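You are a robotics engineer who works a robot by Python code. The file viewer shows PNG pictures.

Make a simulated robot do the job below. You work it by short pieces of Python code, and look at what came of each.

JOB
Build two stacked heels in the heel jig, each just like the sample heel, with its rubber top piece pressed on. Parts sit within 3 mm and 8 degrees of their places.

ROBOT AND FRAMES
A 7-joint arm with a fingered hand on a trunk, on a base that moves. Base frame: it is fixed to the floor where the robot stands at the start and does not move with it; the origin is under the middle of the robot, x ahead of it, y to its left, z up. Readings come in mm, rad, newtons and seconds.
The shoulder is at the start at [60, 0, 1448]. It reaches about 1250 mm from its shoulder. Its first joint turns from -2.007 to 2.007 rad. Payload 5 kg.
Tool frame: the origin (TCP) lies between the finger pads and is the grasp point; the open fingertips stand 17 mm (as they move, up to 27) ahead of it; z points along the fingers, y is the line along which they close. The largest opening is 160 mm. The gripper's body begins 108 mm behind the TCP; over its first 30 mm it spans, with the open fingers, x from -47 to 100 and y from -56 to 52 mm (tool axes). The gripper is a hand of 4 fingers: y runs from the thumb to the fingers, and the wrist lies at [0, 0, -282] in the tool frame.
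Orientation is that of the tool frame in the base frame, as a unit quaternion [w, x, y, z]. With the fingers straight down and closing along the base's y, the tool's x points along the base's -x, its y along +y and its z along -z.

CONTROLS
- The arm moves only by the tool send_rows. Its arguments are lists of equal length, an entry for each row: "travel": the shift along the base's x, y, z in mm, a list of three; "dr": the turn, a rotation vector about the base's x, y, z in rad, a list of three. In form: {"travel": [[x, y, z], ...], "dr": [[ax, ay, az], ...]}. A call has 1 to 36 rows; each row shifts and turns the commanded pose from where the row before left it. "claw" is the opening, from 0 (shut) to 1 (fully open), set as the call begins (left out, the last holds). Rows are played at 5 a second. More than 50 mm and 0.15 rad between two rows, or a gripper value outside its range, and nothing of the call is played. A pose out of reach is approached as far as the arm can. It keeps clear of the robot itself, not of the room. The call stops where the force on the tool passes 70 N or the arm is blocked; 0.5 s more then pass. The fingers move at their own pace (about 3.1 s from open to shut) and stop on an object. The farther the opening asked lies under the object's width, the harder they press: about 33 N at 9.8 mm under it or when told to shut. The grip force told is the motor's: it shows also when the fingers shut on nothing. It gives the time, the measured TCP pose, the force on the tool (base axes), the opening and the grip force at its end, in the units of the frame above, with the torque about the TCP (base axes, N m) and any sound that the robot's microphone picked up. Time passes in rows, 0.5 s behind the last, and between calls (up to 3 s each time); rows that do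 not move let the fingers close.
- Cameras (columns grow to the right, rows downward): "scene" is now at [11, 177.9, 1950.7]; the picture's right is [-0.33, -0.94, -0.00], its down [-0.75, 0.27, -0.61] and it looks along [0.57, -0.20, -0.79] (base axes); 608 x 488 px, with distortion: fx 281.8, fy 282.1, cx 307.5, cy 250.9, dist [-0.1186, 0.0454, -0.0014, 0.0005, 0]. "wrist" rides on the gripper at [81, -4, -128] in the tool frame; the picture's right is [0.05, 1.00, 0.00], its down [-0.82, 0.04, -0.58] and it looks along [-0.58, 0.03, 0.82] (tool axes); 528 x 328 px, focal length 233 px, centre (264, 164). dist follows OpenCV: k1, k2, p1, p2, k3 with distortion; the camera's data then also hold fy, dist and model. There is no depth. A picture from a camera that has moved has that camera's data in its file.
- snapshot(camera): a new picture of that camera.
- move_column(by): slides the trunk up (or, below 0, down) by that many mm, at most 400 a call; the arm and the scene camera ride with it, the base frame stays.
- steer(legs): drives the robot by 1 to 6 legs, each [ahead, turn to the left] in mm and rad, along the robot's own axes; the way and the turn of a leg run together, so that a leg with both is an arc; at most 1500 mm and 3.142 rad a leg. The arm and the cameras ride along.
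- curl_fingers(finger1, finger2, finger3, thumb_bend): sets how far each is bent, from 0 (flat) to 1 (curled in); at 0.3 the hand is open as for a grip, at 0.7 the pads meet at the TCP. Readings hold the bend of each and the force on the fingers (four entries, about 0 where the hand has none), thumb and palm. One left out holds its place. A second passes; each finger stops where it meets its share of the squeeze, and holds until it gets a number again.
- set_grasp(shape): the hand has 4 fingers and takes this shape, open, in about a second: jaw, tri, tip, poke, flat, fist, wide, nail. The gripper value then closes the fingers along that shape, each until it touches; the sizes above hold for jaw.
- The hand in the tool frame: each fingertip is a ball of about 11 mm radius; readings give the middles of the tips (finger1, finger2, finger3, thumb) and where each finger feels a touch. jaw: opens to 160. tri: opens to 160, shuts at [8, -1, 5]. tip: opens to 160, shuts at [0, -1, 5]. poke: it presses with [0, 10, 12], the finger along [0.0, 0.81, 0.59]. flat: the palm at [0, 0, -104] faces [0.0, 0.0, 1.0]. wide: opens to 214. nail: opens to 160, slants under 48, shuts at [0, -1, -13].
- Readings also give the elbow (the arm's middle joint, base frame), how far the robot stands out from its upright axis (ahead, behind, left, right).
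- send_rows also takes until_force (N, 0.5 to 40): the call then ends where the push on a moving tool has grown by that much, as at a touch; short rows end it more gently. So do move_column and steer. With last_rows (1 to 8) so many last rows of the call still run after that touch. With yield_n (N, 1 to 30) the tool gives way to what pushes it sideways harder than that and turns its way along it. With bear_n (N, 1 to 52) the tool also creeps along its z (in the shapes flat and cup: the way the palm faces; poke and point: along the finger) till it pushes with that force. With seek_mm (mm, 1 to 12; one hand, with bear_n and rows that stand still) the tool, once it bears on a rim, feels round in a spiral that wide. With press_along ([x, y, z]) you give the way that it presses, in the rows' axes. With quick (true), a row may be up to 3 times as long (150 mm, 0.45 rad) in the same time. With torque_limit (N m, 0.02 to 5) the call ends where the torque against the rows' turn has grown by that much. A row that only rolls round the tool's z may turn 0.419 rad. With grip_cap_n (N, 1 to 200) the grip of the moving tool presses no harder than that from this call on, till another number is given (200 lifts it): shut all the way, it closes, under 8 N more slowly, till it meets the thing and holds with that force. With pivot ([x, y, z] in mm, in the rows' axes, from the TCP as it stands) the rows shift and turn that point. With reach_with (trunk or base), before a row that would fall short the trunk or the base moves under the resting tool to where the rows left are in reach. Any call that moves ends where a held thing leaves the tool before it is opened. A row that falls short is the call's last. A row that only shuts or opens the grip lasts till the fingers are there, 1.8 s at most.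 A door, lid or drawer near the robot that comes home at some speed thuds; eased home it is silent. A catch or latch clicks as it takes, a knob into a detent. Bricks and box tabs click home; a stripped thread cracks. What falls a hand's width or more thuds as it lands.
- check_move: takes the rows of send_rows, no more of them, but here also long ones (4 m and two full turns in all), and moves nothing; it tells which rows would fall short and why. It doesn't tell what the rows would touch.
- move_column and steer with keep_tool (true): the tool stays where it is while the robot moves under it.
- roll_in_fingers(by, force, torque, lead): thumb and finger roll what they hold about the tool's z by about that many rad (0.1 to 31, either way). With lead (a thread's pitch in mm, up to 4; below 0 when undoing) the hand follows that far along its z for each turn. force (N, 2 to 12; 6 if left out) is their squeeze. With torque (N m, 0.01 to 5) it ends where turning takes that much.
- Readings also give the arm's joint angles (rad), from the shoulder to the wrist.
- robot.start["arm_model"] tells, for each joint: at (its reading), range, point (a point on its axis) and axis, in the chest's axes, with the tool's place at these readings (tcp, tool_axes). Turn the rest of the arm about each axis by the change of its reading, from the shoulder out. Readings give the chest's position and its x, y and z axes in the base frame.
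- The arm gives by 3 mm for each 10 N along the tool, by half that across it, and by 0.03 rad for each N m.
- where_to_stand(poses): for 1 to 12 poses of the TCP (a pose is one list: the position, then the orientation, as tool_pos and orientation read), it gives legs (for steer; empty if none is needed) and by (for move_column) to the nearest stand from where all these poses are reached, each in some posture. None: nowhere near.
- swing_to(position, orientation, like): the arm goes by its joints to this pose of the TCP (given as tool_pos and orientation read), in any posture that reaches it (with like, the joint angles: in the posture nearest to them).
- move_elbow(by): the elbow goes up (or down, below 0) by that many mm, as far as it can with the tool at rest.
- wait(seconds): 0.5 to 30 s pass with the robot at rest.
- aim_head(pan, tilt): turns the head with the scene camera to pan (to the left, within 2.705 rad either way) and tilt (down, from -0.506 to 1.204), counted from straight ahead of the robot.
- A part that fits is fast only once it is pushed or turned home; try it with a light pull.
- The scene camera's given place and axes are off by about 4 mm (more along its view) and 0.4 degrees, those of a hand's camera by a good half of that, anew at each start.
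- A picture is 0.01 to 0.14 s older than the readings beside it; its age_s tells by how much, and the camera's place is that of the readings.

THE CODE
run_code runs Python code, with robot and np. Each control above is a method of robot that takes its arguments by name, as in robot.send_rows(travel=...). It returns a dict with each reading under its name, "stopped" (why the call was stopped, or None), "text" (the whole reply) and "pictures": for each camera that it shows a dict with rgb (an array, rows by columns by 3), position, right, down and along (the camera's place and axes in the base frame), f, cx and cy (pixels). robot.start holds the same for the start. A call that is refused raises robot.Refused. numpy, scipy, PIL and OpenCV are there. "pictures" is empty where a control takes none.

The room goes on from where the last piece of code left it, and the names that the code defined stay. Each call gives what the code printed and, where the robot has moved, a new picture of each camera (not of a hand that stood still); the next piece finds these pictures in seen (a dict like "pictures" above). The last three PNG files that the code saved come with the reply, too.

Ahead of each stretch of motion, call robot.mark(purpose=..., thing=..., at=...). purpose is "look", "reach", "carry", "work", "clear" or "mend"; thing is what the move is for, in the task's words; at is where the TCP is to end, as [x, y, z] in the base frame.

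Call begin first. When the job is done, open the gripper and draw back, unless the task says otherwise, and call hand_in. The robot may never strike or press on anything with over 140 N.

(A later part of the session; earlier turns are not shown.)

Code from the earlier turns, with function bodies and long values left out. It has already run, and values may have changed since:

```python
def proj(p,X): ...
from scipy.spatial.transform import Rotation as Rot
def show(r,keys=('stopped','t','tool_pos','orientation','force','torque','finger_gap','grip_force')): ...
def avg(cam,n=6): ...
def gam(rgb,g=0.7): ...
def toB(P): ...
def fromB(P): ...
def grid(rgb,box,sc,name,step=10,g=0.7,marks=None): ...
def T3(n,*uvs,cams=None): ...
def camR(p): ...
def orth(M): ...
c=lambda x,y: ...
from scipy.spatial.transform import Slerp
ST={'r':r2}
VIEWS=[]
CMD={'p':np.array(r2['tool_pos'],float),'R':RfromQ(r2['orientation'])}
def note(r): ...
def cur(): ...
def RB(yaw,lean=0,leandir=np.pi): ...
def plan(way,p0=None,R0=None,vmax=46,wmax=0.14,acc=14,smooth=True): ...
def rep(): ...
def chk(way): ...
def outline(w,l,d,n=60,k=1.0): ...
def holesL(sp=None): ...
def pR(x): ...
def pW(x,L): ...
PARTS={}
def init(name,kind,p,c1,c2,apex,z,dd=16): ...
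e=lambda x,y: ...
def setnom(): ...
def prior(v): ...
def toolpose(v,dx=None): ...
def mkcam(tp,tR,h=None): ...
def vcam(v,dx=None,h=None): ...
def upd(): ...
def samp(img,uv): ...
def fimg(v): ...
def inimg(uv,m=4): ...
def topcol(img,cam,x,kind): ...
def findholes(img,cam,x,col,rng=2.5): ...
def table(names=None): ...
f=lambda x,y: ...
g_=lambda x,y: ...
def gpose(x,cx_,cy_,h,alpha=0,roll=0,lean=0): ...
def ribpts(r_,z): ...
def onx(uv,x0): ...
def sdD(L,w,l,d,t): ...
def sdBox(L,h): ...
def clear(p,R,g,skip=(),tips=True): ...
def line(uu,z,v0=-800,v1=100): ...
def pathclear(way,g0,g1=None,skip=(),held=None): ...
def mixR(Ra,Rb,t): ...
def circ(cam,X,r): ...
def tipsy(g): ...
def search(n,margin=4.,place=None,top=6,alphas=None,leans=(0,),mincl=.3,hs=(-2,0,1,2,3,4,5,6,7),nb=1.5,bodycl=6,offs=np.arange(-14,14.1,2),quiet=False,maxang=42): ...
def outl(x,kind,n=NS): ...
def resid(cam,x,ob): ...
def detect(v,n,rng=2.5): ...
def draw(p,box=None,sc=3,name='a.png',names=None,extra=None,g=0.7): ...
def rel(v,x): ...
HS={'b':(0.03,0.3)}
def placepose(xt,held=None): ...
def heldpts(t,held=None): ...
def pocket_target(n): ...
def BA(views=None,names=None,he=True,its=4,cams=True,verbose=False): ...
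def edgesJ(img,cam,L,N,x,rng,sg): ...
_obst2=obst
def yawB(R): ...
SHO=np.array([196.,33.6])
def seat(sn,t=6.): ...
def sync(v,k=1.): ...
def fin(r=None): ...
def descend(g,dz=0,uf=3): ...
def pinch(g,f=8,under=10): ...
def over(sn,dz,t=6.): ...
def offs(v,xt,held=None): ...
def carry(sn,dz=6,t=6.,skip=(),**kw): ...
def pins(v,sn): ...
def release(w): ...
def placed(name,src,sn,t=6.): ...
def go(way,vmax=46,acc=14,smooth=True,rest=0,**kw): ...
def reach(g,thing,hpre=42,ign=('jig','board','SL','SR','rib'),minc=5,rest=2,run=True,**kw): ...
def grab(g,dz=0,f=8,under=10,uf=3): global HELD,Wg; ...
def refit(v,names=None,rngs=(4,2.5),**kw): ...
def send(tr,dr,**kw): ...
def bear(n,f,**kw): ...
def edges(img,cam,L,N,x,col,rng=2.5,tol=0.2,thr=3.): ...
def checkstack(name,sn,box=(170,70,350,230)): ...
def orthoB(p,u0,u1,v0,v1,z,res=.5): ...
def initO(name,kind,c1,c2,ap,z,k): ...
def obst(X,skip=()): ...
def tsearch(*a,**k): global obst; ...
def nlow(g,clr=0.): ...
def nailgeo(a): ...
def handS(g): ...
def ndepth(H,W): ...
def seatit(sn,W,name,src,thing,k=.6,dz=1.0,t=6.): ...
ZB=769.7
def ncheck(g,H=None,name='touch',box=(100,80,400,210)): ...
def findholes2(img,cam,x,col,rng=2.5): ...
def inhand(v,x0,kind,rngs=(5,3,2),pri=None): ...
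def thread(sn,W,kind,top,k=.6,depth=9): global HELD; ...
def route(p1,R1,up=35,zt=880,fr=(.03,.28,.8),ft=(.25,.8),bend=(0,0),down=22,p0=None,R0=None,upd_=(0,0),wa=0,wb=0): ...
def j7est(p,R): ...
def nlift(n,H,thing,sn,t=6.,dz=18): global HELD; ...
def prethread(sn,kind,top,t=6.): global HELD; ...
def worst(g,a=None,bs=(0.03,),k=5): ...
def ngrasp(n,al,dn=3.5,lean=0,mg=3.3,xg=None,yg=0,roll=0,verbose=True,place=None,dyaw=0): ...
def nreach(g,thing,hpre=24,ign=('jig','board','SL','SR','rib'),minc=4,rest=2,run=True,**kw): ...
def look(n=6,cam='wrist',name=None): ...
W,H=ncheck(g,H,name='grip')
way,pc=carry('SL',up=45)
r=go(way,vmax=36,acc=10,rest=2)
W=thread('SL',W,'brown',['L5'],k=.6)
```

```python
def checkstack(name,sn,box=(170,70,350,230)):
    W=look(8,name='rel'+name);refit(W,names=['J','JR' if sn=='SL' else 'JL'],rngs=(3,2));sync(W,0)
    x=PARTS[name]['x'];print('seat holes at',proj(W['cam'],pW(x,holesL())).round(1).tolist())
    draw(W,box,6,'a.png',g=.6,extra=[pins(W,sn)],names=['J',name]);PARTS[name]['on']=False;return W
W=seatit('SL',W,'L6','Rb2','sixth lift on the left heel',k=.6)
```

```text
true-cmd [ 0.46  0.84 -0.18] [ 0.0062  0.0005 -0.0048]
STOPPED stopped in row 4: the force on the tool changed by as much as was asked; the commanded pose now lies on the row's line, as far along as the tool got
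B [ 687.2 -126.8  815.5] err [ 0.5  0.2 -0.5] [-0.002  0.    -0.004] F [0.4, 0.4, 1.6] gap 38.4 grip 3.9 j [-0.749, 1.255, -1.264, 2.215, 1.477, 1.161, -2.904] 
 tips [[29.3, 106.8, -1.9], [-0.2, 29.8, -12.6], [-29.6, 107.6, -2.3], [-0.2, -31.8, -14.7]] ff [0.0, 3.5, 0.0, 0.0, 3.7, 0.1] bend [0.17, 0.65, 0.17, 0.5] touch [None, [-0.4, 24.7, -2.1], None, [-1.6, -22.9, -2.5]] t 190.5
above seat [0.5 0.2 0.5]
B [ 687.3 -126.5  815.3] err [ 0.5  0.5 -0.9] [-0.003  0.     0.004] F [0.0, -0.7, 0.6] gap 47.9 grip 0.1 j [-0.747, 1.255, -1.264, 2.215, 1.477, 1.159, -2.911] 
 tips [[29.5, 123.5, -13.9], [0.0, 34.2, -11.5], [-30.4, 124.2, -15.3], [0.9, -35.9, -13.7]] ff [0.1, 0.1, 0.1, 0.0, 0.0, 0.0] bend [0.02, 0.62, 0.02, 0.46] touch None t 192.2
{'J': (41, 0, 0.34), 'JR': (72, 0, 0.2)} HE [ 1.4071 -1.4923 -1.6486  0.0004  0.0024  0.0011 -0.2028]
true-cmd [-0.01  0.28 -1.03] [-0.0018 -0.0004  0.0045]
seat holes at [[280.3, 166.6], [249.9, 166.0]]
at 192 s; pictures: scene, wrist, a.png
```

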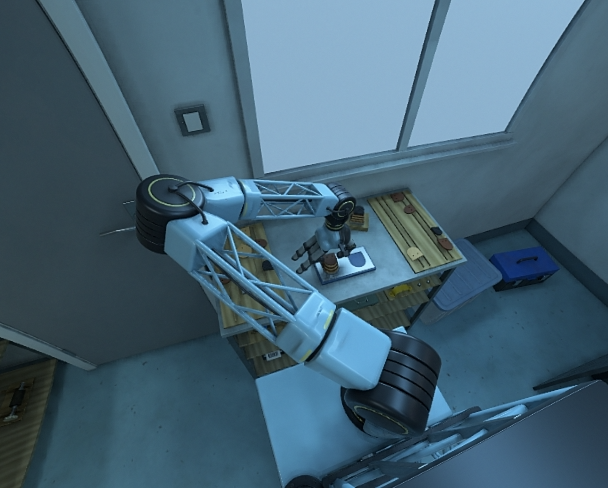

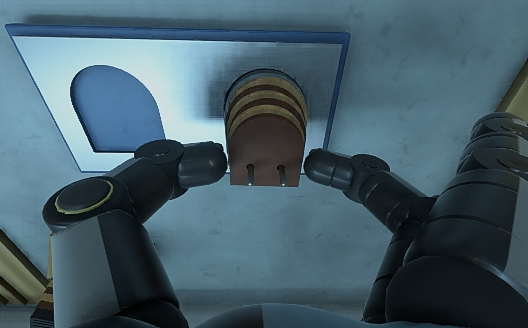

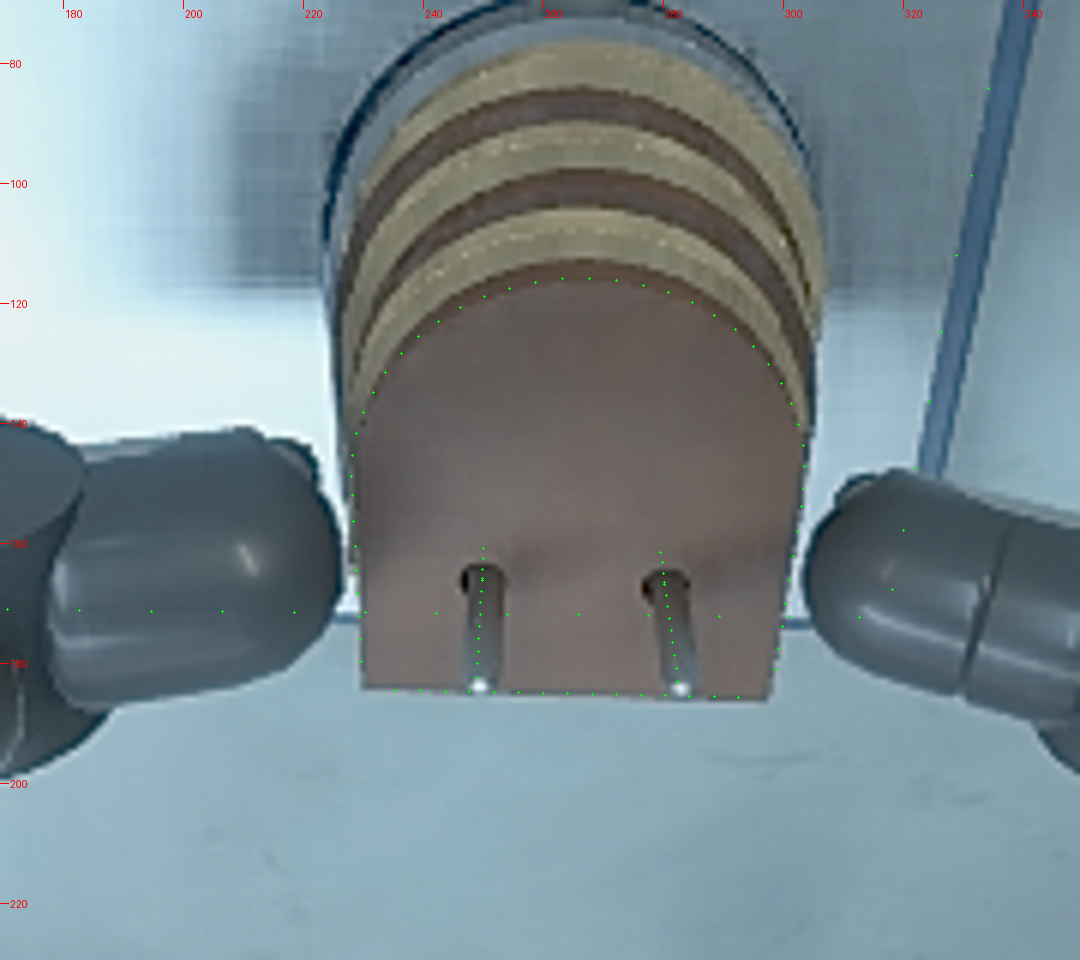

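```python
def nsearch(n,als=(0,90,180,270),leans=range(-30,31,5),rolls=(-2,0,2),xgs=(None,),dyaws=(0,),mg=3.5,dn=4.2,top=3):
    out=[]
    for al in als:
        L=[]
        for lean in leans:
            for roll in rolls:
                for xg in (xgs if al%180==0 else (None,)):
                    for dy in dyaws:
                        g=ngrasp(n,al,dn=dn,mg=mg,lean=lean,roll=roll,xg=xg,dyaw=dy,verbose=False)
                        HS['b']=(0.03,.1,.22);S=handS(g['gap']);HS['b']=(0.03,.22);o=obst(g['p']+g['R'].apply(S[:,:3]),(n,))
                        ip=min((round(float((v-S[:,3]).min()),1),k) for k,v in o.items() if k not in('board','rib'))
                        r=g['res'];sc=min(r['nails'][0]+1,r['hand'][0]+1,ip[0],3)+.03*min(r['idle'][0],0)-.012*abs(lean)-.15*abs(roll)-.05*abs(dy)
                        L.append((round(sc,2),al,lean,roll,xg,dy,r,ip,round(j7est(g['p'],g['R'])[0],2),round(np.degrees(np.arccos(-g['R'].apply([0,0,1])[2])))))
        L.sort(key=lambda t:-t[0])
        for l in L[:top]:print(n,l)
table(['LtA','LtD','Lb2','Lb1','LtB','LtC'])
nsearch('LtA',top=2);nsearch('LtD',top=2)
```

```text
LtA  [952.3 247.8 781.7] yaw 178.7 tilt rx,ry [15.7 -0.1] wld [45.1 48.8 16. ] sd [1.53 0.15] [0.3 0.4]
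LtD  [823.9 251.5 781.3] yaw -96.9 tilt rx,ry [  1.4 -11.3] wld [45.1 48.8 16. ] sd [1.66 0.15] [0.5 0.4]
Lb2  [763.6 265.8 779.1] yaw 77.1 tilt rx,ry [-2.4 11.1] wld [47.2 51.4 16. ] sd [0.44 0.13] [0.2 0.2]
Lb1  [878.3  96.5 780.7] yaw 87.1 tilt rx,ry [ -0.1 -11.3] wld [43.  46.3 16. ] sd [1.26 0.15] [0.4 0.4]
LtB  [952.1 137.  781.9] yaw -95.9 tilt rx,ry [ 1.3 -9.1] wld [53.5 59.1 16. ] sd [0.84 0.15] [0.5 0.4]
LtC  [870.9 175.6 778.4] yaw 43.3 tilt rx,ry [-4.   3.9] wld [57.9 64.3 16. ] sd [0.47 0.12] [0.4 0.2]
LtA (-13.43, 0, 0, -2, None, 0, {'nails': (0.5, 'board'), 'hand': (-13.4, 'board'), 'idle': (-24.3, 'board')}, (15.4, 'wall'), -1.14, 14)
LtA (-16.06, 0, -5, -2, None, 0, {'nails': (0.2, 'board'), 'hand': (-15.9, 'board'), 'idle': (-26.7, 'board')}, (24.9, 'LtB'), -1.15, 15)
LtA (-27.27, 90, 0, 2, None, 0, {'nails': (0.5, 'rib'), 'hand': (-27.2, 'wall'), 'idle': (-25.7, 'wall')}, (-25.7, 'wall'), -2.69, 16)
LtA (-27.33, 90, -5, 2, None, 0, {'nails': (0.1, 'rib'), 'hand': (-27.2, 'wall'), 'idle': (-25.7, 'wall')}, (-25.7, 'wall'), -2.72, 11)
LtA (-3.03, 180, 20, 0, None, 0, {'nails': (-2.2, 'board'), 'hand': (-3.7, 'board'), 'idle': (-2.9, 'board')}, (-2.1, 'LtB'), 1.96, 25)
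LtA (-4.67, 180, 20, -2, None, 0, {'nails': (-3.1, 'board'), 'hand': (-5.0, 'board'), 'idle': (-4.5, 'board')}, (1.4, 'LtB'), 1.96, 26)
LtA (-70.5, 270, -5, -2, None, 0, {'nails': (1.6, 'rib'), 'hand': (-68.1, 'wall'), 'idle': (-68.1, 'wall')}, (-68.1, 'wall'), 0.47, 21)
LtA (-70.55, 270, 0, -2, None, 0, {'nails': (1.1, 'rib'), 'hand': (-68.2, 'wall'), 'idle': (-68.2, 'wall')}, (-68.2, 'wall'), 0.45, 16)
LtD (-2.06, 0, -5, -2, None, 0, {'nails': (0.2, 'rib'), 'hand': (-2.5, 'Lb2'), 'idle': (-6.7, 'board')}, (-0.4, 'Lb2'), -2.57, 6)
LtD (-2.2, 0, -10, -2, None, 0, {'nails': (0.2, 'rib'), 'hand': (-2.5, 'Lb2'), 'idle': (-9.3, 'board')}, (-0.6, 'Lb2'), -2.6, 1)
LtD (-0.66, 90, 10, 2, None, 0, {'nails': (-0.9, 'board'), 'hand': (-1.2, 'board'), 'idle': (-1.2, 'board')}, (0.5, 'LtC'), 2.18, 15)
LtD (-1.06, 90, 15, 2, None, 0, {'nails': (-1.5, 'board'), 'hand': (-1.5, 'board'), 'idle': (-2.8, 'board')}, (3.2, 'LtC'), 2.18, 19)
LtD (-4.74, 180, 10, 0, None, 0, {'nails': (1.8, 'rib'), 'hand': (-5.3, 'Lb2'), 'idle': (-10.5, 'rib')}, (-4.2, 'LtA'), 0.54, 2)
LtD (-4.9, 180, 15, 0, None, 0, {'nails': (1.8, 'rib'), 'hand': (-5.4, 'Lb2'), 'idle': (-10.6, 'board')}, (-3.5, 'Lb2'), 0.51, 4)
LtD (-6.48, 270, 0, -2, None, 0, {'nails': (0.0, 'board'), 'hand': (-6.6, 'board'), 'idle': (-19.4, 'board')}, (25.4, 'LtC'), -0.98, 9)
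LtD (-7.78, 270, 5, -2, None, 0, {'nails': (-0.2, 'board'), 'hand': (-7.8, 'board'), 'idle': (-20.6, 'board')}, (24.4, 'LtC'), -0.98, 10)
at 192 s; pictures: none, as the robot has not moved
```

```python
def bp(v,uv,z):
    c=v['cam'];d=c['along']+c['right']*(uv[0]-c['cx'])/c['f']+c['down']*(uv[1]-c['cy'])/c['f'];return toB(c['position']+d*(z-c['position'][2])/d[2]).round(1)
vs=[v for v in VIEWS if v['name']=='preLtF'];v=vs[1]
print('tray corner',bp(v,(311,198),769.7),'bench corner',bp(v,(319.5,205.5),761),'bench left',bp(v,(220,184),761),bp(v,(0,135),761),'tray left',bp(v,(0,129.5),769.7),'near',bp(v,(422,0),761),bp(v,(412,0),769.7))
v=vs[0];print(bp(v,(382,149),761),bp(v,(365,151),769.7),bp(v,(160,252),761))
v=[v for v in VIEWS if v['name']=='preRb2'][0];print('right',bp(v,(400,241),761),bp(v,(150,229),761),bp(v,(64,0),769.7),bp(v,(45,0),761))
grid(vs[1]['rgb'],(200,120,440,240),5,'a.png',step=20,g=.6)
```

```text
tray corner [573.6 294.  769.7] bench corner [557.  308.6 761. ] bench left [658.  306.6 761. ] [836.4 301.7 761. ] tray left [825.5 289.2 769.7] near [565.1 135.4 761. ] [575.3 138.2 769.7]
[556.2 309.7 761. ] [575.  294.5 769.7] [928.1 304.3 761. ]
right [ 826.  -669.2  761. ] [ 555.6 -667.6  761. ] [ 555.3 -470.4  769.7] [ 538.7 -471.7  761. ]
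at 192 s; pictures: a.png
```

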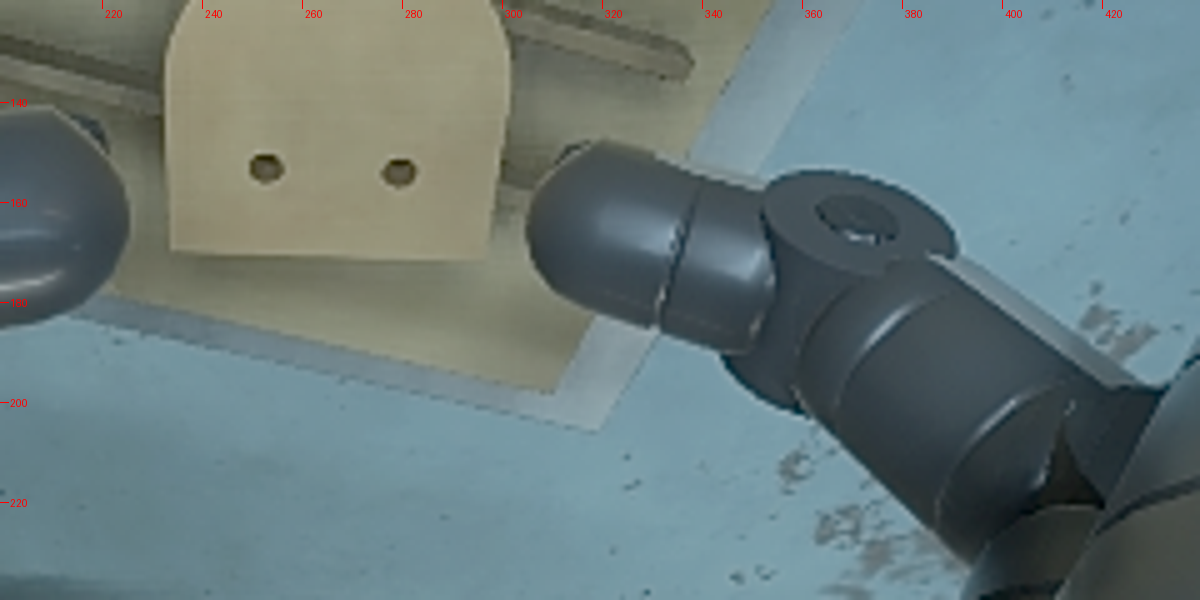

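```python
def obst(X,skip=()):
    o=_obst2(X,tuple(skip)+('PL','PR'));B=toB(X);vv=B[:,1]+.027*(B[:,0]-558);uu=B[:,0]-.027*B[:,1];z=X[:,2]
    bx=lambda u0,u1,v0,v1,z0,z1:sdBox(np.c_[uu-(u0+u1)/2,vv-(v0+v1)/2,z-(z0+z1)/2],np.array([u1-u0,v1-v0,z1-z0])/2)
    o['board']=np.min([bx(548,1030,-670,312,600,761),bx(566,1010,75,297,600,ZB),bx(566,1010,-654,-420,600,ZB)],0);return o
nsearch('LtA',als=(0,180),top=3,xgs=(None,-3));nsearch('LtD',top=1)
```

```text
LtA (-0.61, 0, 0, -2, None, 0, {'nails': (0.5, 'board'), 'hand': (-1.3, 'board'), 'idle': (-0.3, 'board')}, (15.4, 'wall'), -1.14, 14)
LtA (-0.61, 0, 0, -2, -3, 0, {'nails': (0.5, 'board'), 'hand': (-1.3, 'board'), 'idle': (-0.3, 'board')}, (18.6, 'wall'), -1.14, 14)
LtA (-0.67, 0, -5, -2, None, 0, {'nails': (0.2, 'board'), 'hand': (-1.3, 'board'), 'idle': (-0.3, 'board')}, (24.9, 'LtB'), -1.15, 15)
LtA (-2.66, 180, 15, 0, -3, 0, {'nails': (-1.7, 'board'), 'hand': (-3.4, 'board'), 'idle': (-2.5, 'board')}, (-1.1, 'wall'), 1.98, 21)
LtA (-3.02, 180, 20, 0, None, 0, {'nails': (-2.2, 'board'), 'hand': (-3.7, 'board'), 'idle': (-2.8, 'board')}, (-2.1, 'LtB'), 1.96, 25)
LtA (-3.02, 180, 20, 0, -3, 0, {'nails': (-2.2, 'board'), 'hand': (-3.7, 'board'), 'idle': (-2.8, 'board')}, (-2.1, 'LtB'), 1.97, 25)
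LtD (-2.01, 0, 0, -2, None, 0, {'nails': (0.4, 'rib'), 'hand': (-2.5, 'Lb2'), 'idle': (-7.1, 'board')}, (-0.4, 'Lb2'), -2.54, 11)
LtD (-0.34, 90, 10, 2, None, 0, {'nails': (-0.9, 'board'), 'hand': (-0.8, 'board'), 'idle': (-0.8, 'board')}, (0.5, 'LtC'), 2.18, 15)
LtD (-4.74, 180, 10, 0, None, 0, {'nails': (1.8, 'rib'), 'hand': (-5.3, 'Lb2'), 'idle': (-10.5, 'rib')}, (-4.2, 'LtA'), 0.54, 2)
LtD (0.29, 270, 0, -2, None, 0, {'nails': (0.0, 'board'), 'hand': (-0.4, 'board'), 'idle': (-0.4, 'board')}, (25.4, 'LtC'), -0.98, 9)
at 192 s; pictures: none, as the robot has not moved
```

```python
S0=avg('scene',4)
grid(S0['rgb'],(120,180,280,360),6,'a.png',step=20,g=.6)
grid(vs[0]['rgb'],(100,190,280,328),6,'b.png',step=20,g=.6)
print([(i,v['name'],toB(v['cam']['position']).round(0).tolist(),toB(v['cam']['along']).round(2).tolist()) for i,v in enumerate(VIEWS) if toB(v['cam']['position'])[1]>0])
```

```text
[(34, 'leftsurvey', [720.0, 71.0, 1036.0], [-0.13, 0.56, -0.82]), (35, 'preLtE', [712.0, 155.0, 942.0], [-0.56, -0.01, -0.83]), (36, 'touchLtE', [710.0, 155.0, 910.0], [-0.56, -0.01, -0.83]), (37, 'pushLtE', [711.0, 152.0, 909.0], [-0.56, -0.01, -0.83]), (38, 'pushLtE2', [712.0, 150.0, 908.0], [-0.56, -0.01, -0.83]), (39, 'preLtE2', [620.0, 75.0, 925.0], [0.08, 0.57, -0.82]), (40, 'touchLtE', [619.0, 74.0, 908.0], [0.07, 0.57, -0.82]), (41, 'touchLtE3', [619.0, 74.0, 906.0], [0.07, 0.57, -0.82]), (42, 'upLtE', [616.0, 73.0, 923.0], [0.07, 0.57, -0.82]), (54, 'preLtF', [597.0, 114.0, 1001.0], [0.31, 0.47, -0.83]), (55, 'preLtF', [657.0, 162.0, 930.0], [-0.16, 0.55, -0.82]), (56, 'touch', [655.0, 163.0, 906.0], [-0.15, 0.55, -0.82]), (57, 'grip', [655.0, 164.0, 907.0], [-0.15, 0.55, -0.82]), (58, 'liftLtF', [654.0, 162.0, 923.0], [-0.15, 0.55, -0.82])]
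at 192 s; pictures: a.png, b.png
```

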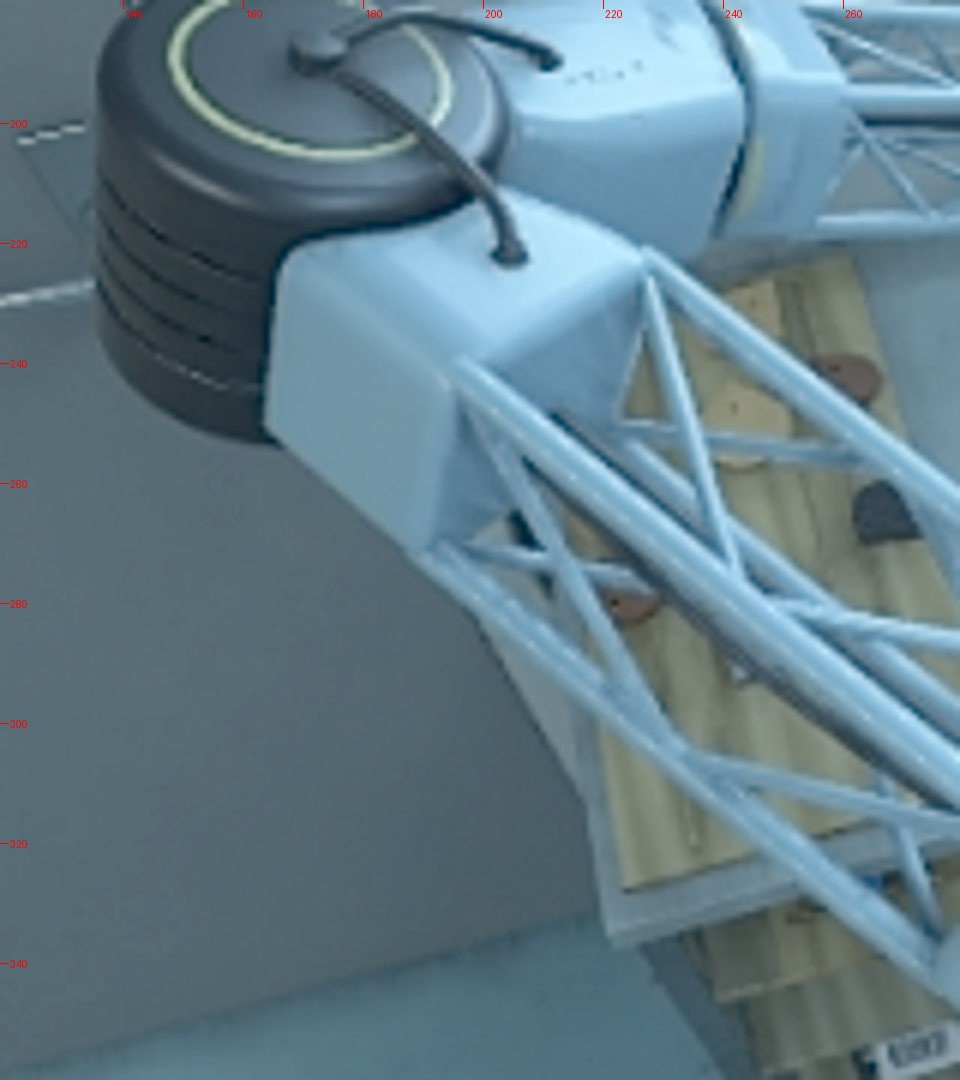

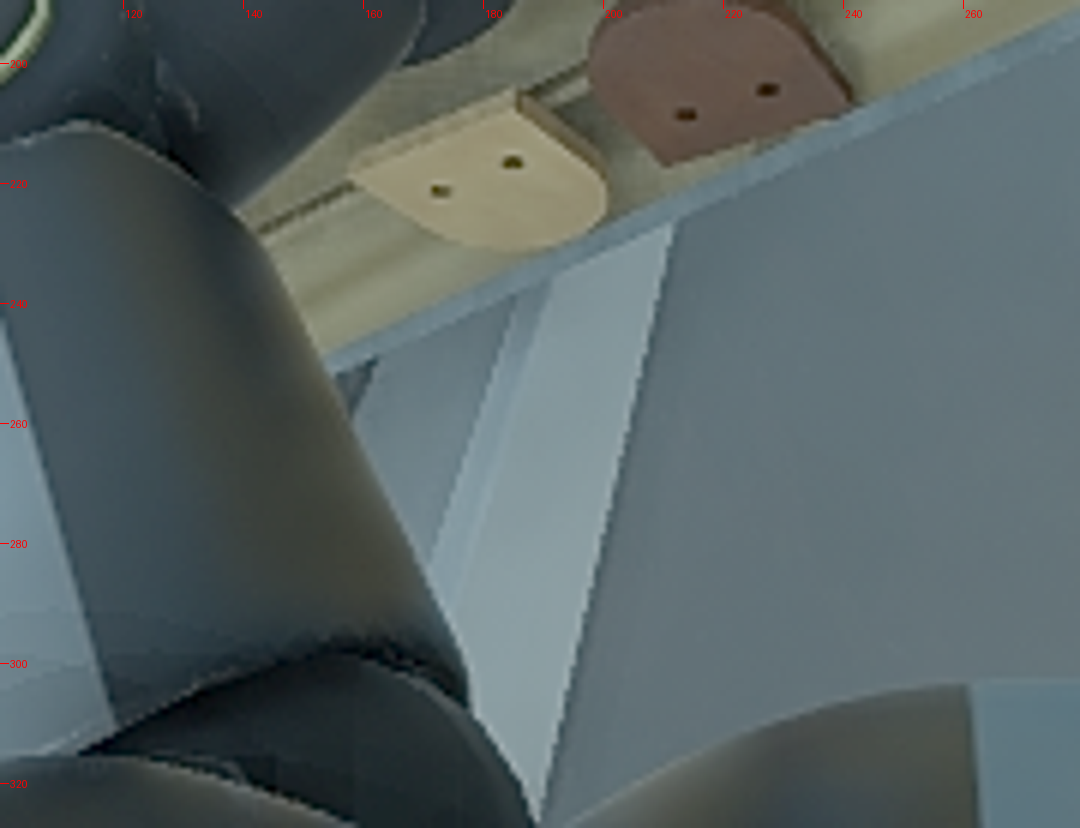

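```python
c=vs[0]['cam'];C=toB(c['position'])
def azr(uv):
    d=toB(c['along']+c['right']*(uv[0]-c['cx'])/c['f']+c['down']*(uv[1]-c['cy'])/c['f']);return d[1]/d[0]
for lab,ps in(('wall junction',[(185,240),(171,283)]),('front corner',[(191,238),(175,292)]),('door side',[(211,228),(190,322)])):
    s=np.mean([azr(p) for p in ps]);print(lab,[round(azr(p),3) for p in ps],[(u,round(C[1]+s*(u-C[0]))) for u in(1030,1015,1000,985)])
v=VIEWS[34];grid(v['rgb'],(0,100,528,328),2.4,'a.png',step=20,g=.6)
```

```text
wall junction [np.float64(0.695), np.float64(0.697)] [(1030, 415), (1015, 405), (1000, 394), (985, 384)]
front corner [np.float64(0.731), np.float64(0.736)] [(1030, 431), (1015, 420), (1000, 409), (985, 398)]
door side [np.float64(0.867), np.float64(0.874)] [(1030, 491), (1015, 477), (1000, 464), (985, 451)]
at 192 s; pictures: a.png
```

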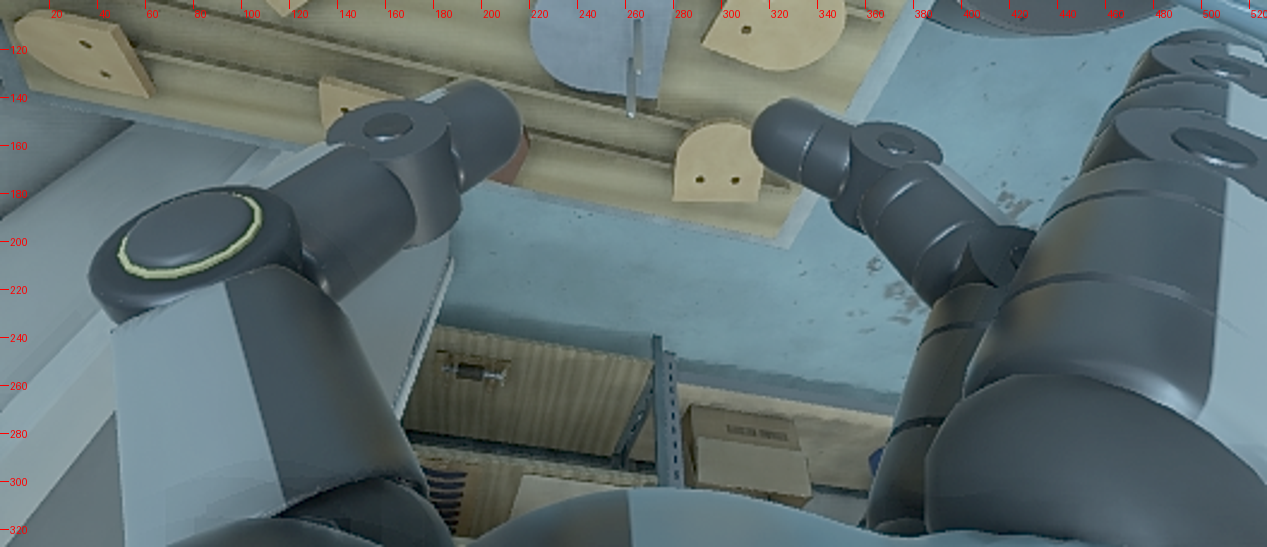

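```python
_obst3=obst
def obst(X,skip=()):
    o=_obst3(X,skip);B=toB(X);o['door']=sdBox(np.c_[B[:,0]-1030,B[:,1]-450,X[:,2]-1000],np.array([25,40,1000]));return o
g=ngrasp('LtA',0,dn=4.2,mg=4,lean=-5,roll=-1,xg=-6,place=seat('SL'));worst(g,k=7)
S=handS(45);print(S[-8:].round(0));o=obst(g['p']+g['R'].apply(S[:,:3]));print({k:round(float((o[k]-S[:,3]).min()),1) for k in('wall','door','sill','frame')})
W=nreach(g,'seventh lift (tan) at the far end of the left tray',up=40,hpre=28,bend=(-25,0),minc=6)
```

```text
LtA al 0 lean -5 open 44.6 shut 37.1 B [958.5 245.9 775.3] j7 -1.14 {'nails': (-0.5, 'board'), 'hand': (-2.1, 'board'), 'idle': (-0.8, 'board'), 'place': (2.5, 'SL'), 'j7place': 1.42}
    (-2.1, 'board', 6, [0.0, 33.0, -12.0, 10.0], [958.0, 281.0, 778.0])
    (-0.5, 'board', 2, [5.0, 28.0, -3.0, 1.0], [954.0, 273.0, 770.0])
    (-0.1, 'board', 0, [0.0, 27.0, -2.0, 1.0], [959.0, 272.0, 771.0])
    (8.1, 'rib', 15, [0.0, -35.0, -14.0, 12.0], [957.0, 216.0, 797.0])
    (8.3, 'rib', 4, [6.0, -28.0, -3.0, 1.0], [951.0, 220.0, 784.0])
    (9.0, 'rib', 1, [0.0, -27.0, -2.0, 1.0], [958.0, 221.0, 784.0])
    (25.0, 'LtB', 17, [0.0, -56.0, -24.0, 17.0], [955.0, 198.0, 813.0])
[[  25.   32. -125.   25.]
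 [  25.   32. -160.   25.]
 [   0.    0. -190.   52.]
 [   0.    0. -230.   52.]
 [   0.    0. -282.   52.]
 [   0.    0. -330.   52.]
 [  81.   -4. -135.   28.]
 [  55.   -4. -140.   25.]]
{'wall': 27.3, 'door': 33.6, 'sill': 90.7, 'frame': 124.9}
roll -1.74 (j5+j7 now -1.43) -> -1.14 turn 3 res [-15.  -9.  -1.]
[('SL', (0.2, 0.0)), ('LtA', (21.7, 1.0)), ('board', (25.4, 1.0)), ('wall', (28.4, 0.96))] 15
every row is in reach
STOPPED stopped in row 15: the arm was blocked (hand on something outside); the commanded pose is now the measured one
B [946.3 228.8 842. ] err [0. 0. 0.] [0. 0. 0.] F [-9.7, -7.8, 0.4] gap 42.8 grip 0.0 j [-1.049, 1.447, -1.354, 1.379, 1.201, 1.26, -1.95] 
 tips [[30.5, 127.9, -18.2], [-0.1, 33.6, -11.6], [-29.7, 121.2, -12.1], [0.0, -35.1, -14.3]] ff [10.5, 0.0, 0.1, 0.1, 0.0, 0.0] bend [0.0, 0.63, 0.03, 0.5] touch [[21.3, 112.9, -38.2], None, None, None] t 195.6
{'LtA': (84, 2, 1.0), 'LtB': (84, 2, 0.19), 'LtC': (25, 0, 0.11)} HE [ 1.4305 -1.482  -1.6486  0.0004  0.0023  0.0011 -0.1828]
LtA  [952.  247.7 782.1] yaw 178.7 tilt rx,ry [15.6 -0.2] wld [45.2 48.8 16. ] sd [0.49 0.13] [0.3 0.3]
moved [-0.3 -0.2  0.4]
true-cmd [ 0.05 -0.1  -1.26] [-0.0008 -0.0022 -0.0004]
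at 196 s; hardest press of base, trunk or arm so far: 44 N; pictures: scene, wrist, a.png
```

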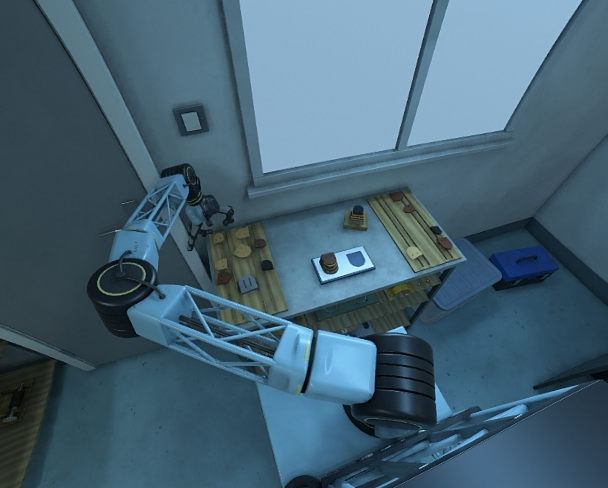

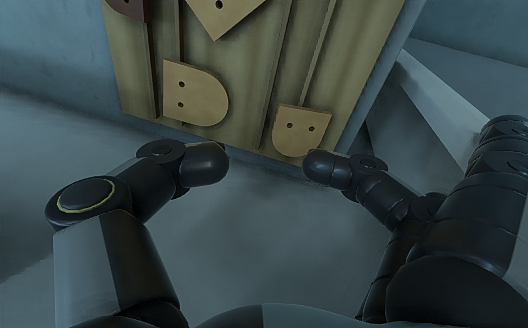

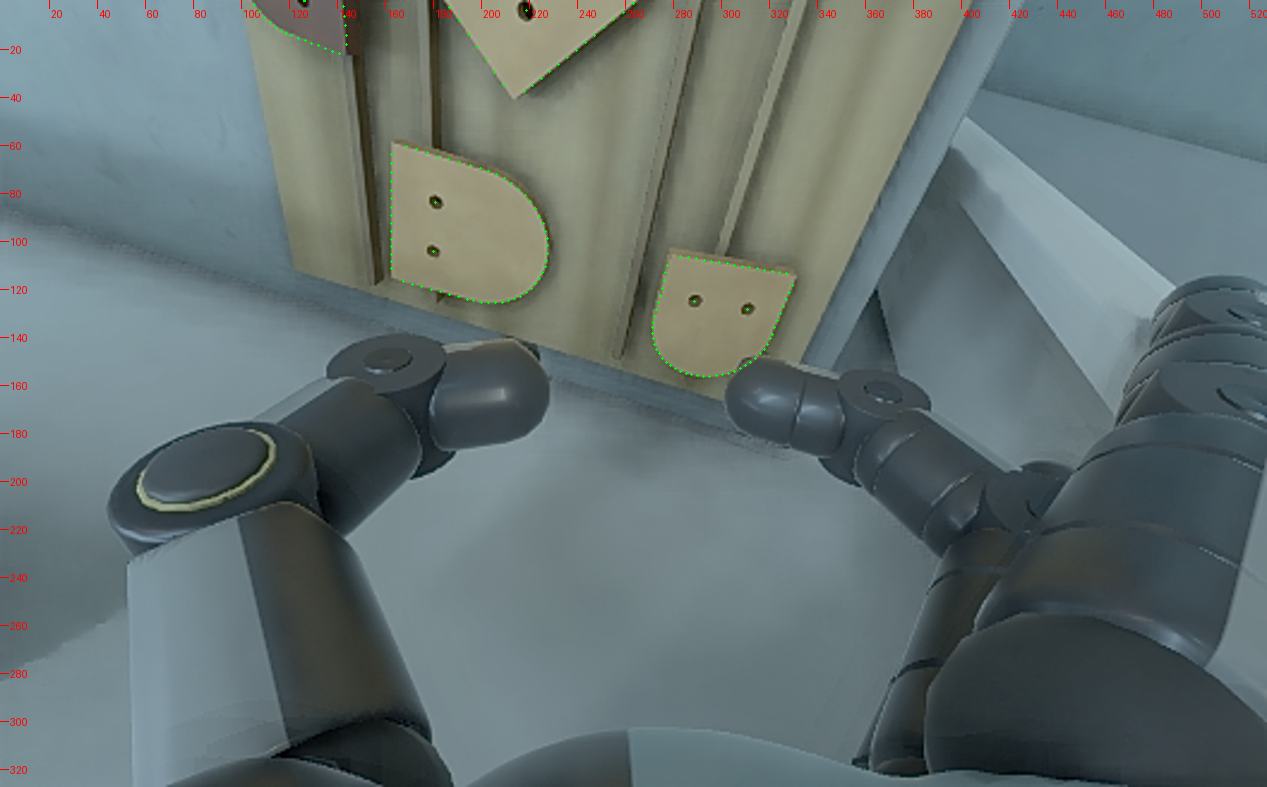

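```python
Wd=W;p,R=toolpose(W);print('touch at',toB(p+R.apply([21.3,112.9,-38.2])).round(1),'F',toB(np.array(ST['r']['force'])).round(1))
grid(W['rgb'],(340,10,528,200),6,'a.png',step=20,g=.55)
print(ST['r']['text'])
```

```text
touch at [909.6 343.6 851.5] F [-11.4  -5.    0.4]
t: 195.6
tool_pos: [854.7, 466.1, 842.0]
orientation: [0.039, -0.191, 0.975, -0.108]
force: [-9.7, -7.8, 0.4]
torque: [0.39, -0.02, 1.29]
finger_gap: 42.8
grip_force: 0.0
shape: nail
bend: [0.0, 0.63, 0.03, 0.5]
finger forces: [10.5, 0.0, 0.1, 0.1, 0.0, 0.0]
fingertips: [[30.5, 127.9, -18.2], [-0.1, 33.6, -11.6], [-29.7, 121.2, -12.1], [0.0, -35.1, -14.3]]
touch: [[21.3, 112.9, -38.2], -, -, -]
joint angles: [-1.049, 1.447, -1.354, 1.379, 1.201, 1.26, -1.95]
elbow: [363.0, 500.4, 1193.0]
joints allow a turn about the tool's z of: [4.887, -2.269]
the forearm leant on something, up to 55 N
trunk travel left (down, up): [-497.0, 493.0]
robot x, y, heading: [134.8, 17.8, 0.255]
stands out: [852.0, 310.0, 493.0, 350.0]
chest position: [138.9, 14.6, 1140.7]
chest axes: [[0.9672, 0.2539, 0.0002], [-0.2539, 0.9672, 0.0017], [0.0002, -0.0017, 1.0]]
head pan, tilt: [-0.34, 0.918]
hardest press of base, trunk or arm so far: 44 N
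stops so far: 1
stopped in row 15: the arm was blocked (hand on something outside); the commanded pose is now the measured one
at 196 s; hardest press of base, trunk or arm so far: 44 N; pictures: a.png
```

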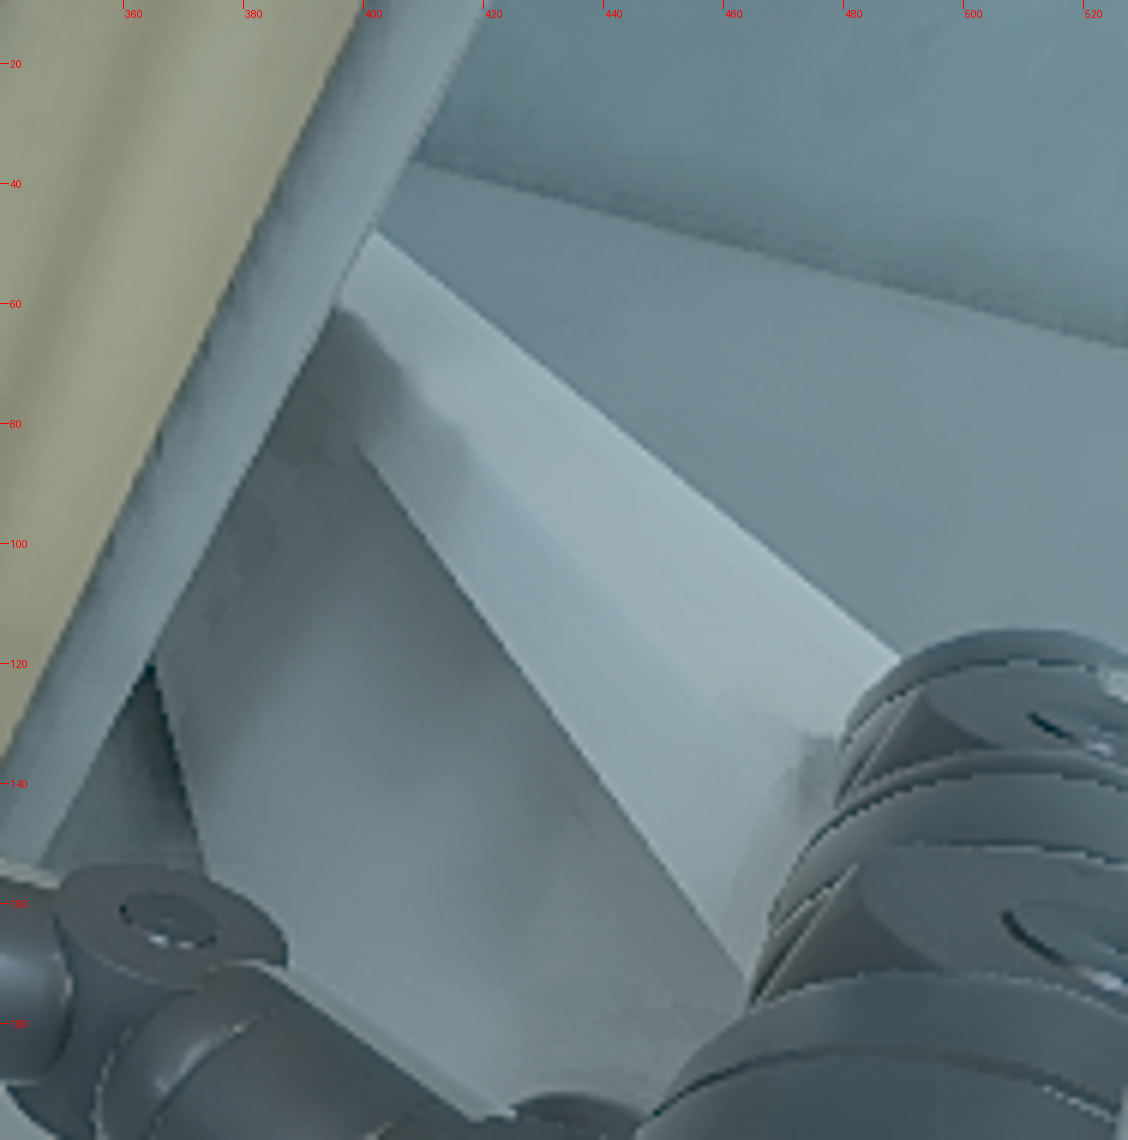

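```python
def vplane(v,ps):
    c=v['cam'];C=toB(c['position']);D=[toB(c['along']+c['right']*(p[0]-c['cx'])/c['f']+c['down']*(p[1]-c['cy'])/c['f']) for p in ps]
    an=[np.arctan2(d[1],d[0]) for d in D];a=np.mean(an);n=np.array([-np.sin(a),np.cos(a)]);return n,n@C[:2],np.degrees(an).round(1)
for lab,p1,p2 in(('rear',[(185,240),(171,283)],[(399,84),(464,174)]),('front corner',[(191,238),(175,292)],[(412,78),(458,126)]),('door side',[(211,228),(190,322)],[(402,48),(489,119)])):
    a,b=vplane(vs[0],p1),vplane(Wd,p2);print(lab,np.linalg.solve(np.array([a[0],b[0]]),[a[1],b[1]]).round(0),a[2],b[2])
print('door foot',bp(Wd,(410,36),0),bp(Wd,(527,67),0))
print('elbow',toB(np.array(ST['r']['elbow'])),'wrist',toB(p+R.apply([0,0,-282])),'SHO',toB(SHO))
S0=avg('scene',4);grid(S0['rgb'],(70,80,270,300),5,'a.png',step=20,g=.6)
```

```text
rear [924. 341.] [34.8 34.9] [55.9 56. ]
front corner [911. 344.] [36.2 36.3] [61.8 62.2]
door side [915. 391.] [40.9 41.1] [68.5 68.6]
door foot [930.7 532.8   0. ] [942.2 914.1   0. ]
Traceback (most recent call last):
  File "code124", line 7, in <module>
    print('elbow',toB(np.array(ST['r']['elbow'])),'wrist',toB(p+R.apply([0,0,-282])),'SHO',toB(SHO))
                                                                                           ~~~^^^^^
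  File "code10", line 5, in toB
    return np.stack([P[...,0]*c+P[...,1]*s_,-P[...,0]*s_+P[...,1]*c,P[...,2]],-1)
                                                                    ~^^^^^^^
IndexError: index 2 is out of bounds for axis 0 with size 2
at 196 s; hardest press of base, trunk or arm so far: 44 N; pictures: none, as the robot has not moved
```

```python
print('elbow',toB(np.array(ST['r']['elbow'])),'wrist',toB(p+R.apply([0,0,-282])),'SHO',SHO)
def obst(X,skip=()):
    o=_obst3(X,skip);B=toB(X);o['door']=np.minimum(sdBox(np.c_[B[:,0]-1110,B[:,1]-941,X[:,2]-1000],np.array([200,600,1500])),sdBox(np.c_[B[:,0]-900,B[:,1]-520,X[:,2]-1050],np.array([50,110,60])));return o
HS['b']=(0.03,);S=handS(43);HS['b']=(0.03,.22);o=obst(p+R.apply(S[:,:3]))['door']-S[:,3]
for i in np.argsort(o)[:6]:print(S[i].round(0),o[i].round(1))
S0=avg('scene',4);grid(S0['rgb'],(70,80,270,300),5,'a.png',step=20,g=.6)
nsearch('LtD',top=1,als=(90,270))
```

```text
elbow [ 480.22223343  389.3016395  1193.        ] wrist [ 928.1595514   290.93719141 1115.18628995] SHO [196.   33.6]
[-30. 124. -13.  10.] -24.3
[-30. 113. -26.  12.] -18.1
[   0.    0. -330.   52.] -12.5
[-30. 102. -38.  13.] -11.6
[-30.  94. -47.  14.] -6.6
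[ 30. 113. -26.  12.] -3.4
LtD (-0.34, 90, 10, 2, None, 0, {'nails': (-0.9, 'board'), 'hand': (-0.8, 'board'), 'idle': (-0.8, 'board')}, (0.4, 'LtC'), 2.18, 15)
LtD (0.39, 270, 0, -2, None, 0, {'nails': (0.1, 'board'), 'hand': (-0.3, 'board'), 'idle': (-0.3, 'board')}, (25.3, 'LtC'), -0.98, 9)
at 196 s; hardest press of base, trunk or arm so far: 44 N; pictures: a.png
```

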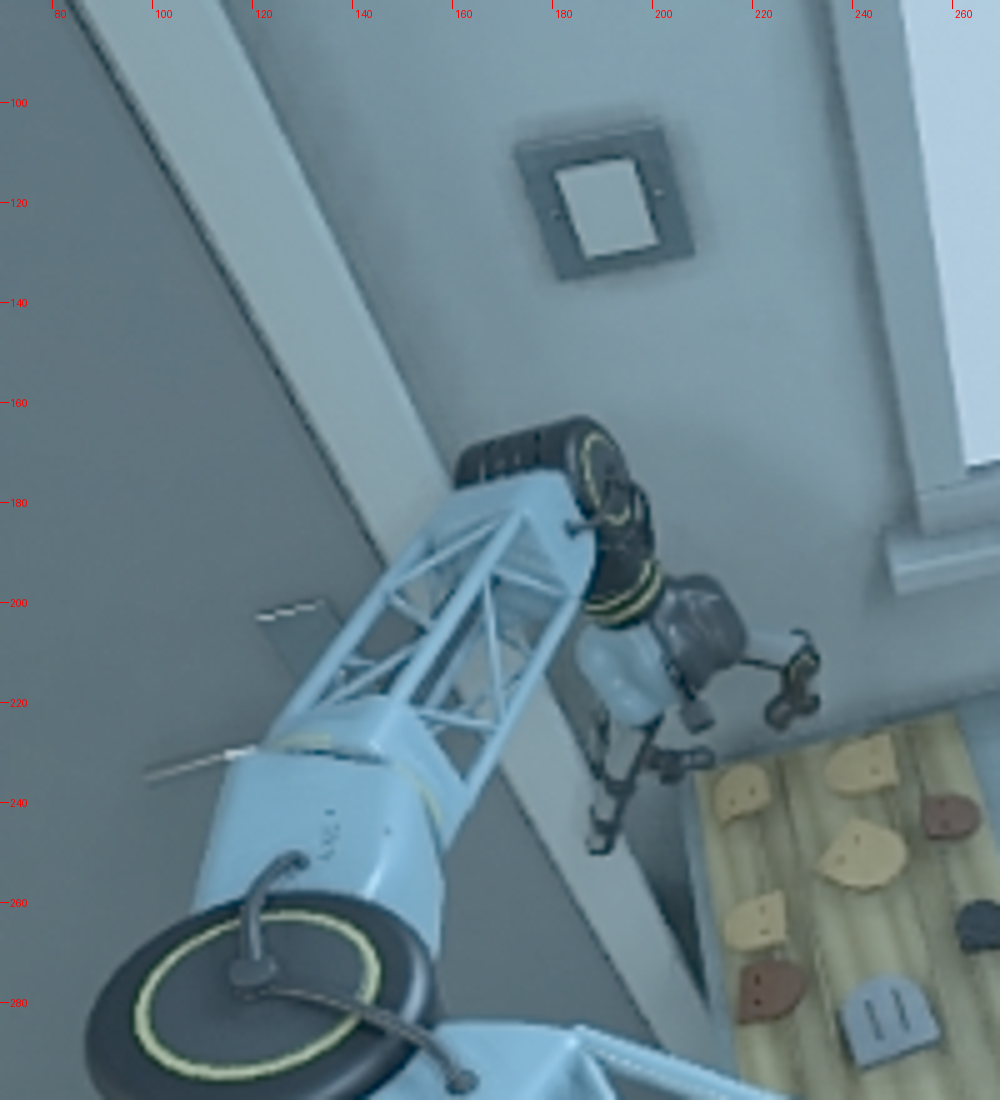

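```python
def obst(X,skip=()):
    o=_obst3(X,skip);B=toB(X);o['door']=np.minimum(sdBox(np.c_[B[:,0]-928,B[:,1]-941,X[:,2]-1000],np.array([17,600,1500])),sdBox(np.c_[B[:,0]-900,B[:,1]-520,X[:,2]-1050],np.array([50,110,60])));return o
g=ngrasp('LtD',270,dn=4.2,mg=4,lean=0,roll=-2,place=seat('SL'));worst(g,k=5)
p0=CMD['p'].copy();R0=CMD['R'];sl=Slerp([0,1],Rot.concatenate([R0,g['R']]))
way=[(p0+fromB([-4,-22,2]),R0),(p0+fromB([-16,-48,4]),sl(.15)),(fromB([868,190,846]),sl(.55)),(fromB([828,238,832]),g['R']),(g['p']+[0,0,28],g['R'])]
tr,dr,PP,RR=plan(way,vmax=10,wmax=.04,acc=10);HS['b']=(0.03,);S=handS(46);HS['b']=(0.03,.22)
for i in range(len(PP)):
    o=obst(PP[i]+RR[i].apply(S[:,:3]));d=o['door']-S[:,3];print(toB(PP[i]).round(0),d.min().round(1),S[d.argmin()].round(0),min((round(float((v-S[:,3]).min()),1),k) for k,v in o.items() if k!='door'))
chk(way+[(g['p'],g['R'])])
```

```text
LtD al 270 lean 0 open 48.1 shut 40.6 B [824.9 258.4 773.2] j7 -0.98 {'nails': (-0.1, 'board'), 'hand': (-0.3, 'board'), 'idle': (-0.3, 'board'), 'place': (2.2, 'SL'), 'j7place': 2.97}
    (-0.2, 'board', 6, [0.0, 35.0, -12.0, 10.0], [829.0, 294.0, 779.0])
    (-0.1, 'board', 0, [0.0, 28.0, -2.0, 1.0], [828.0, 287.0, 771.0])
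    (-0.1, 'board', 2, [5.0, 29.0, -2.0, 1.0], [823.0, 288.0, 771.0])
    (4.6, 'rib', 15, [0.0, -37.0, -13.0, 12.0], [820.0, 225.0, 792.0])
    (8.3, 'rib', 16, [0.0, -47.0, -19.0, 14.0], [819.0, 215.0, 799.0])
[946. 229. 842.] -12.2 [   0.    0. -330.   52.] (33.8, 'wall')
[945. 219. 843.] -2.4 [   0.    0. -330.   52.] (34.7, 'wall')
[943. 209. 844.] 3.0 [-30. 124. -13.  10.] (36.6, 'wall')
[940. 200. 845.] 7.9 [-30. 124. -13.  10.] (31.5, 'sill')
[936. 191. 845.] 15.3 [-30. 124. -13.  10.] (26.6, 'sill')
[932. 182. 846.] 23.2 [-30. 124. -13.  10.] (24.9, 'sill')
[922. 180. 846.] 25.1 [-30. 124. -13.  10.] (33.1, 'sill')
[912. 181. 846.] 24.5 [-30. 124. -13.  10.] (43.2, 'sill')
[902. 183. 846.] 23.3 [-30. 124. -13.  10.] (53.6, 'sill')
[893. 184. 846.] 21.7 [-30. 124. -13.  10.] (55.2, 'board')
[883. 186. 846.] 20.0 [-30. 124. -13.  10.] (55.8, 'LtD')
[873. 189. 846.] 19.1 [-30. 124. -13.  10.] (56.2, 'LtD')
[864. 192. 846.] 19.7 [-30. 124. -13.  10.] (57.5, 'LtD')
[856. 197. 845.] 19.6 [-30. 124. -13.  10.] (55.9, 'LtD')
[848. 204. 844.] 19.8 [-30. 124. -13.  10.] (54.1, 'LtD')
[842. 211. 842.] 21.2 [-30. 124. -13.  10.] (53.2, 'LtD')
[837. 219. 840.] 23.8 [-30. 124. -13.  10.] (52.6, 'LtD')
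[832. 228. 837.] 26.5 [-30. 113. -26.  12.] (51.6, 'LtD')
[829. 236. 833.] 28.0 [-30. 124. -13.  10.] (49.7, 'LtD')
[826. 244. 827.] 29.7 [-30. 124. -13.  10.] (45.3, 'LtD')
[825. 249. 819.] 31.0 [-30. 124. -13.  10.] (38.5, 'LtD')
[824. 254. 810.] 31.5 [-30. 124. -13.  10.] (30.9, 'LtD')
[825. 258. 801.] 31.1 [-30. 124. -13.  10.] (22.8, 'LtD')
every row is in reach
fingertips at the last pose, as now bent (base frame): [[685.0, 593.0, 767.0], [725.0, 502.0, 778.0], [746.0, 591.0, 764.0], [732.0, 436.0, 792.0]]
at 196 s; hardest press of base, trunk or arm so far: 44 N; pictures: scene, wrist
```

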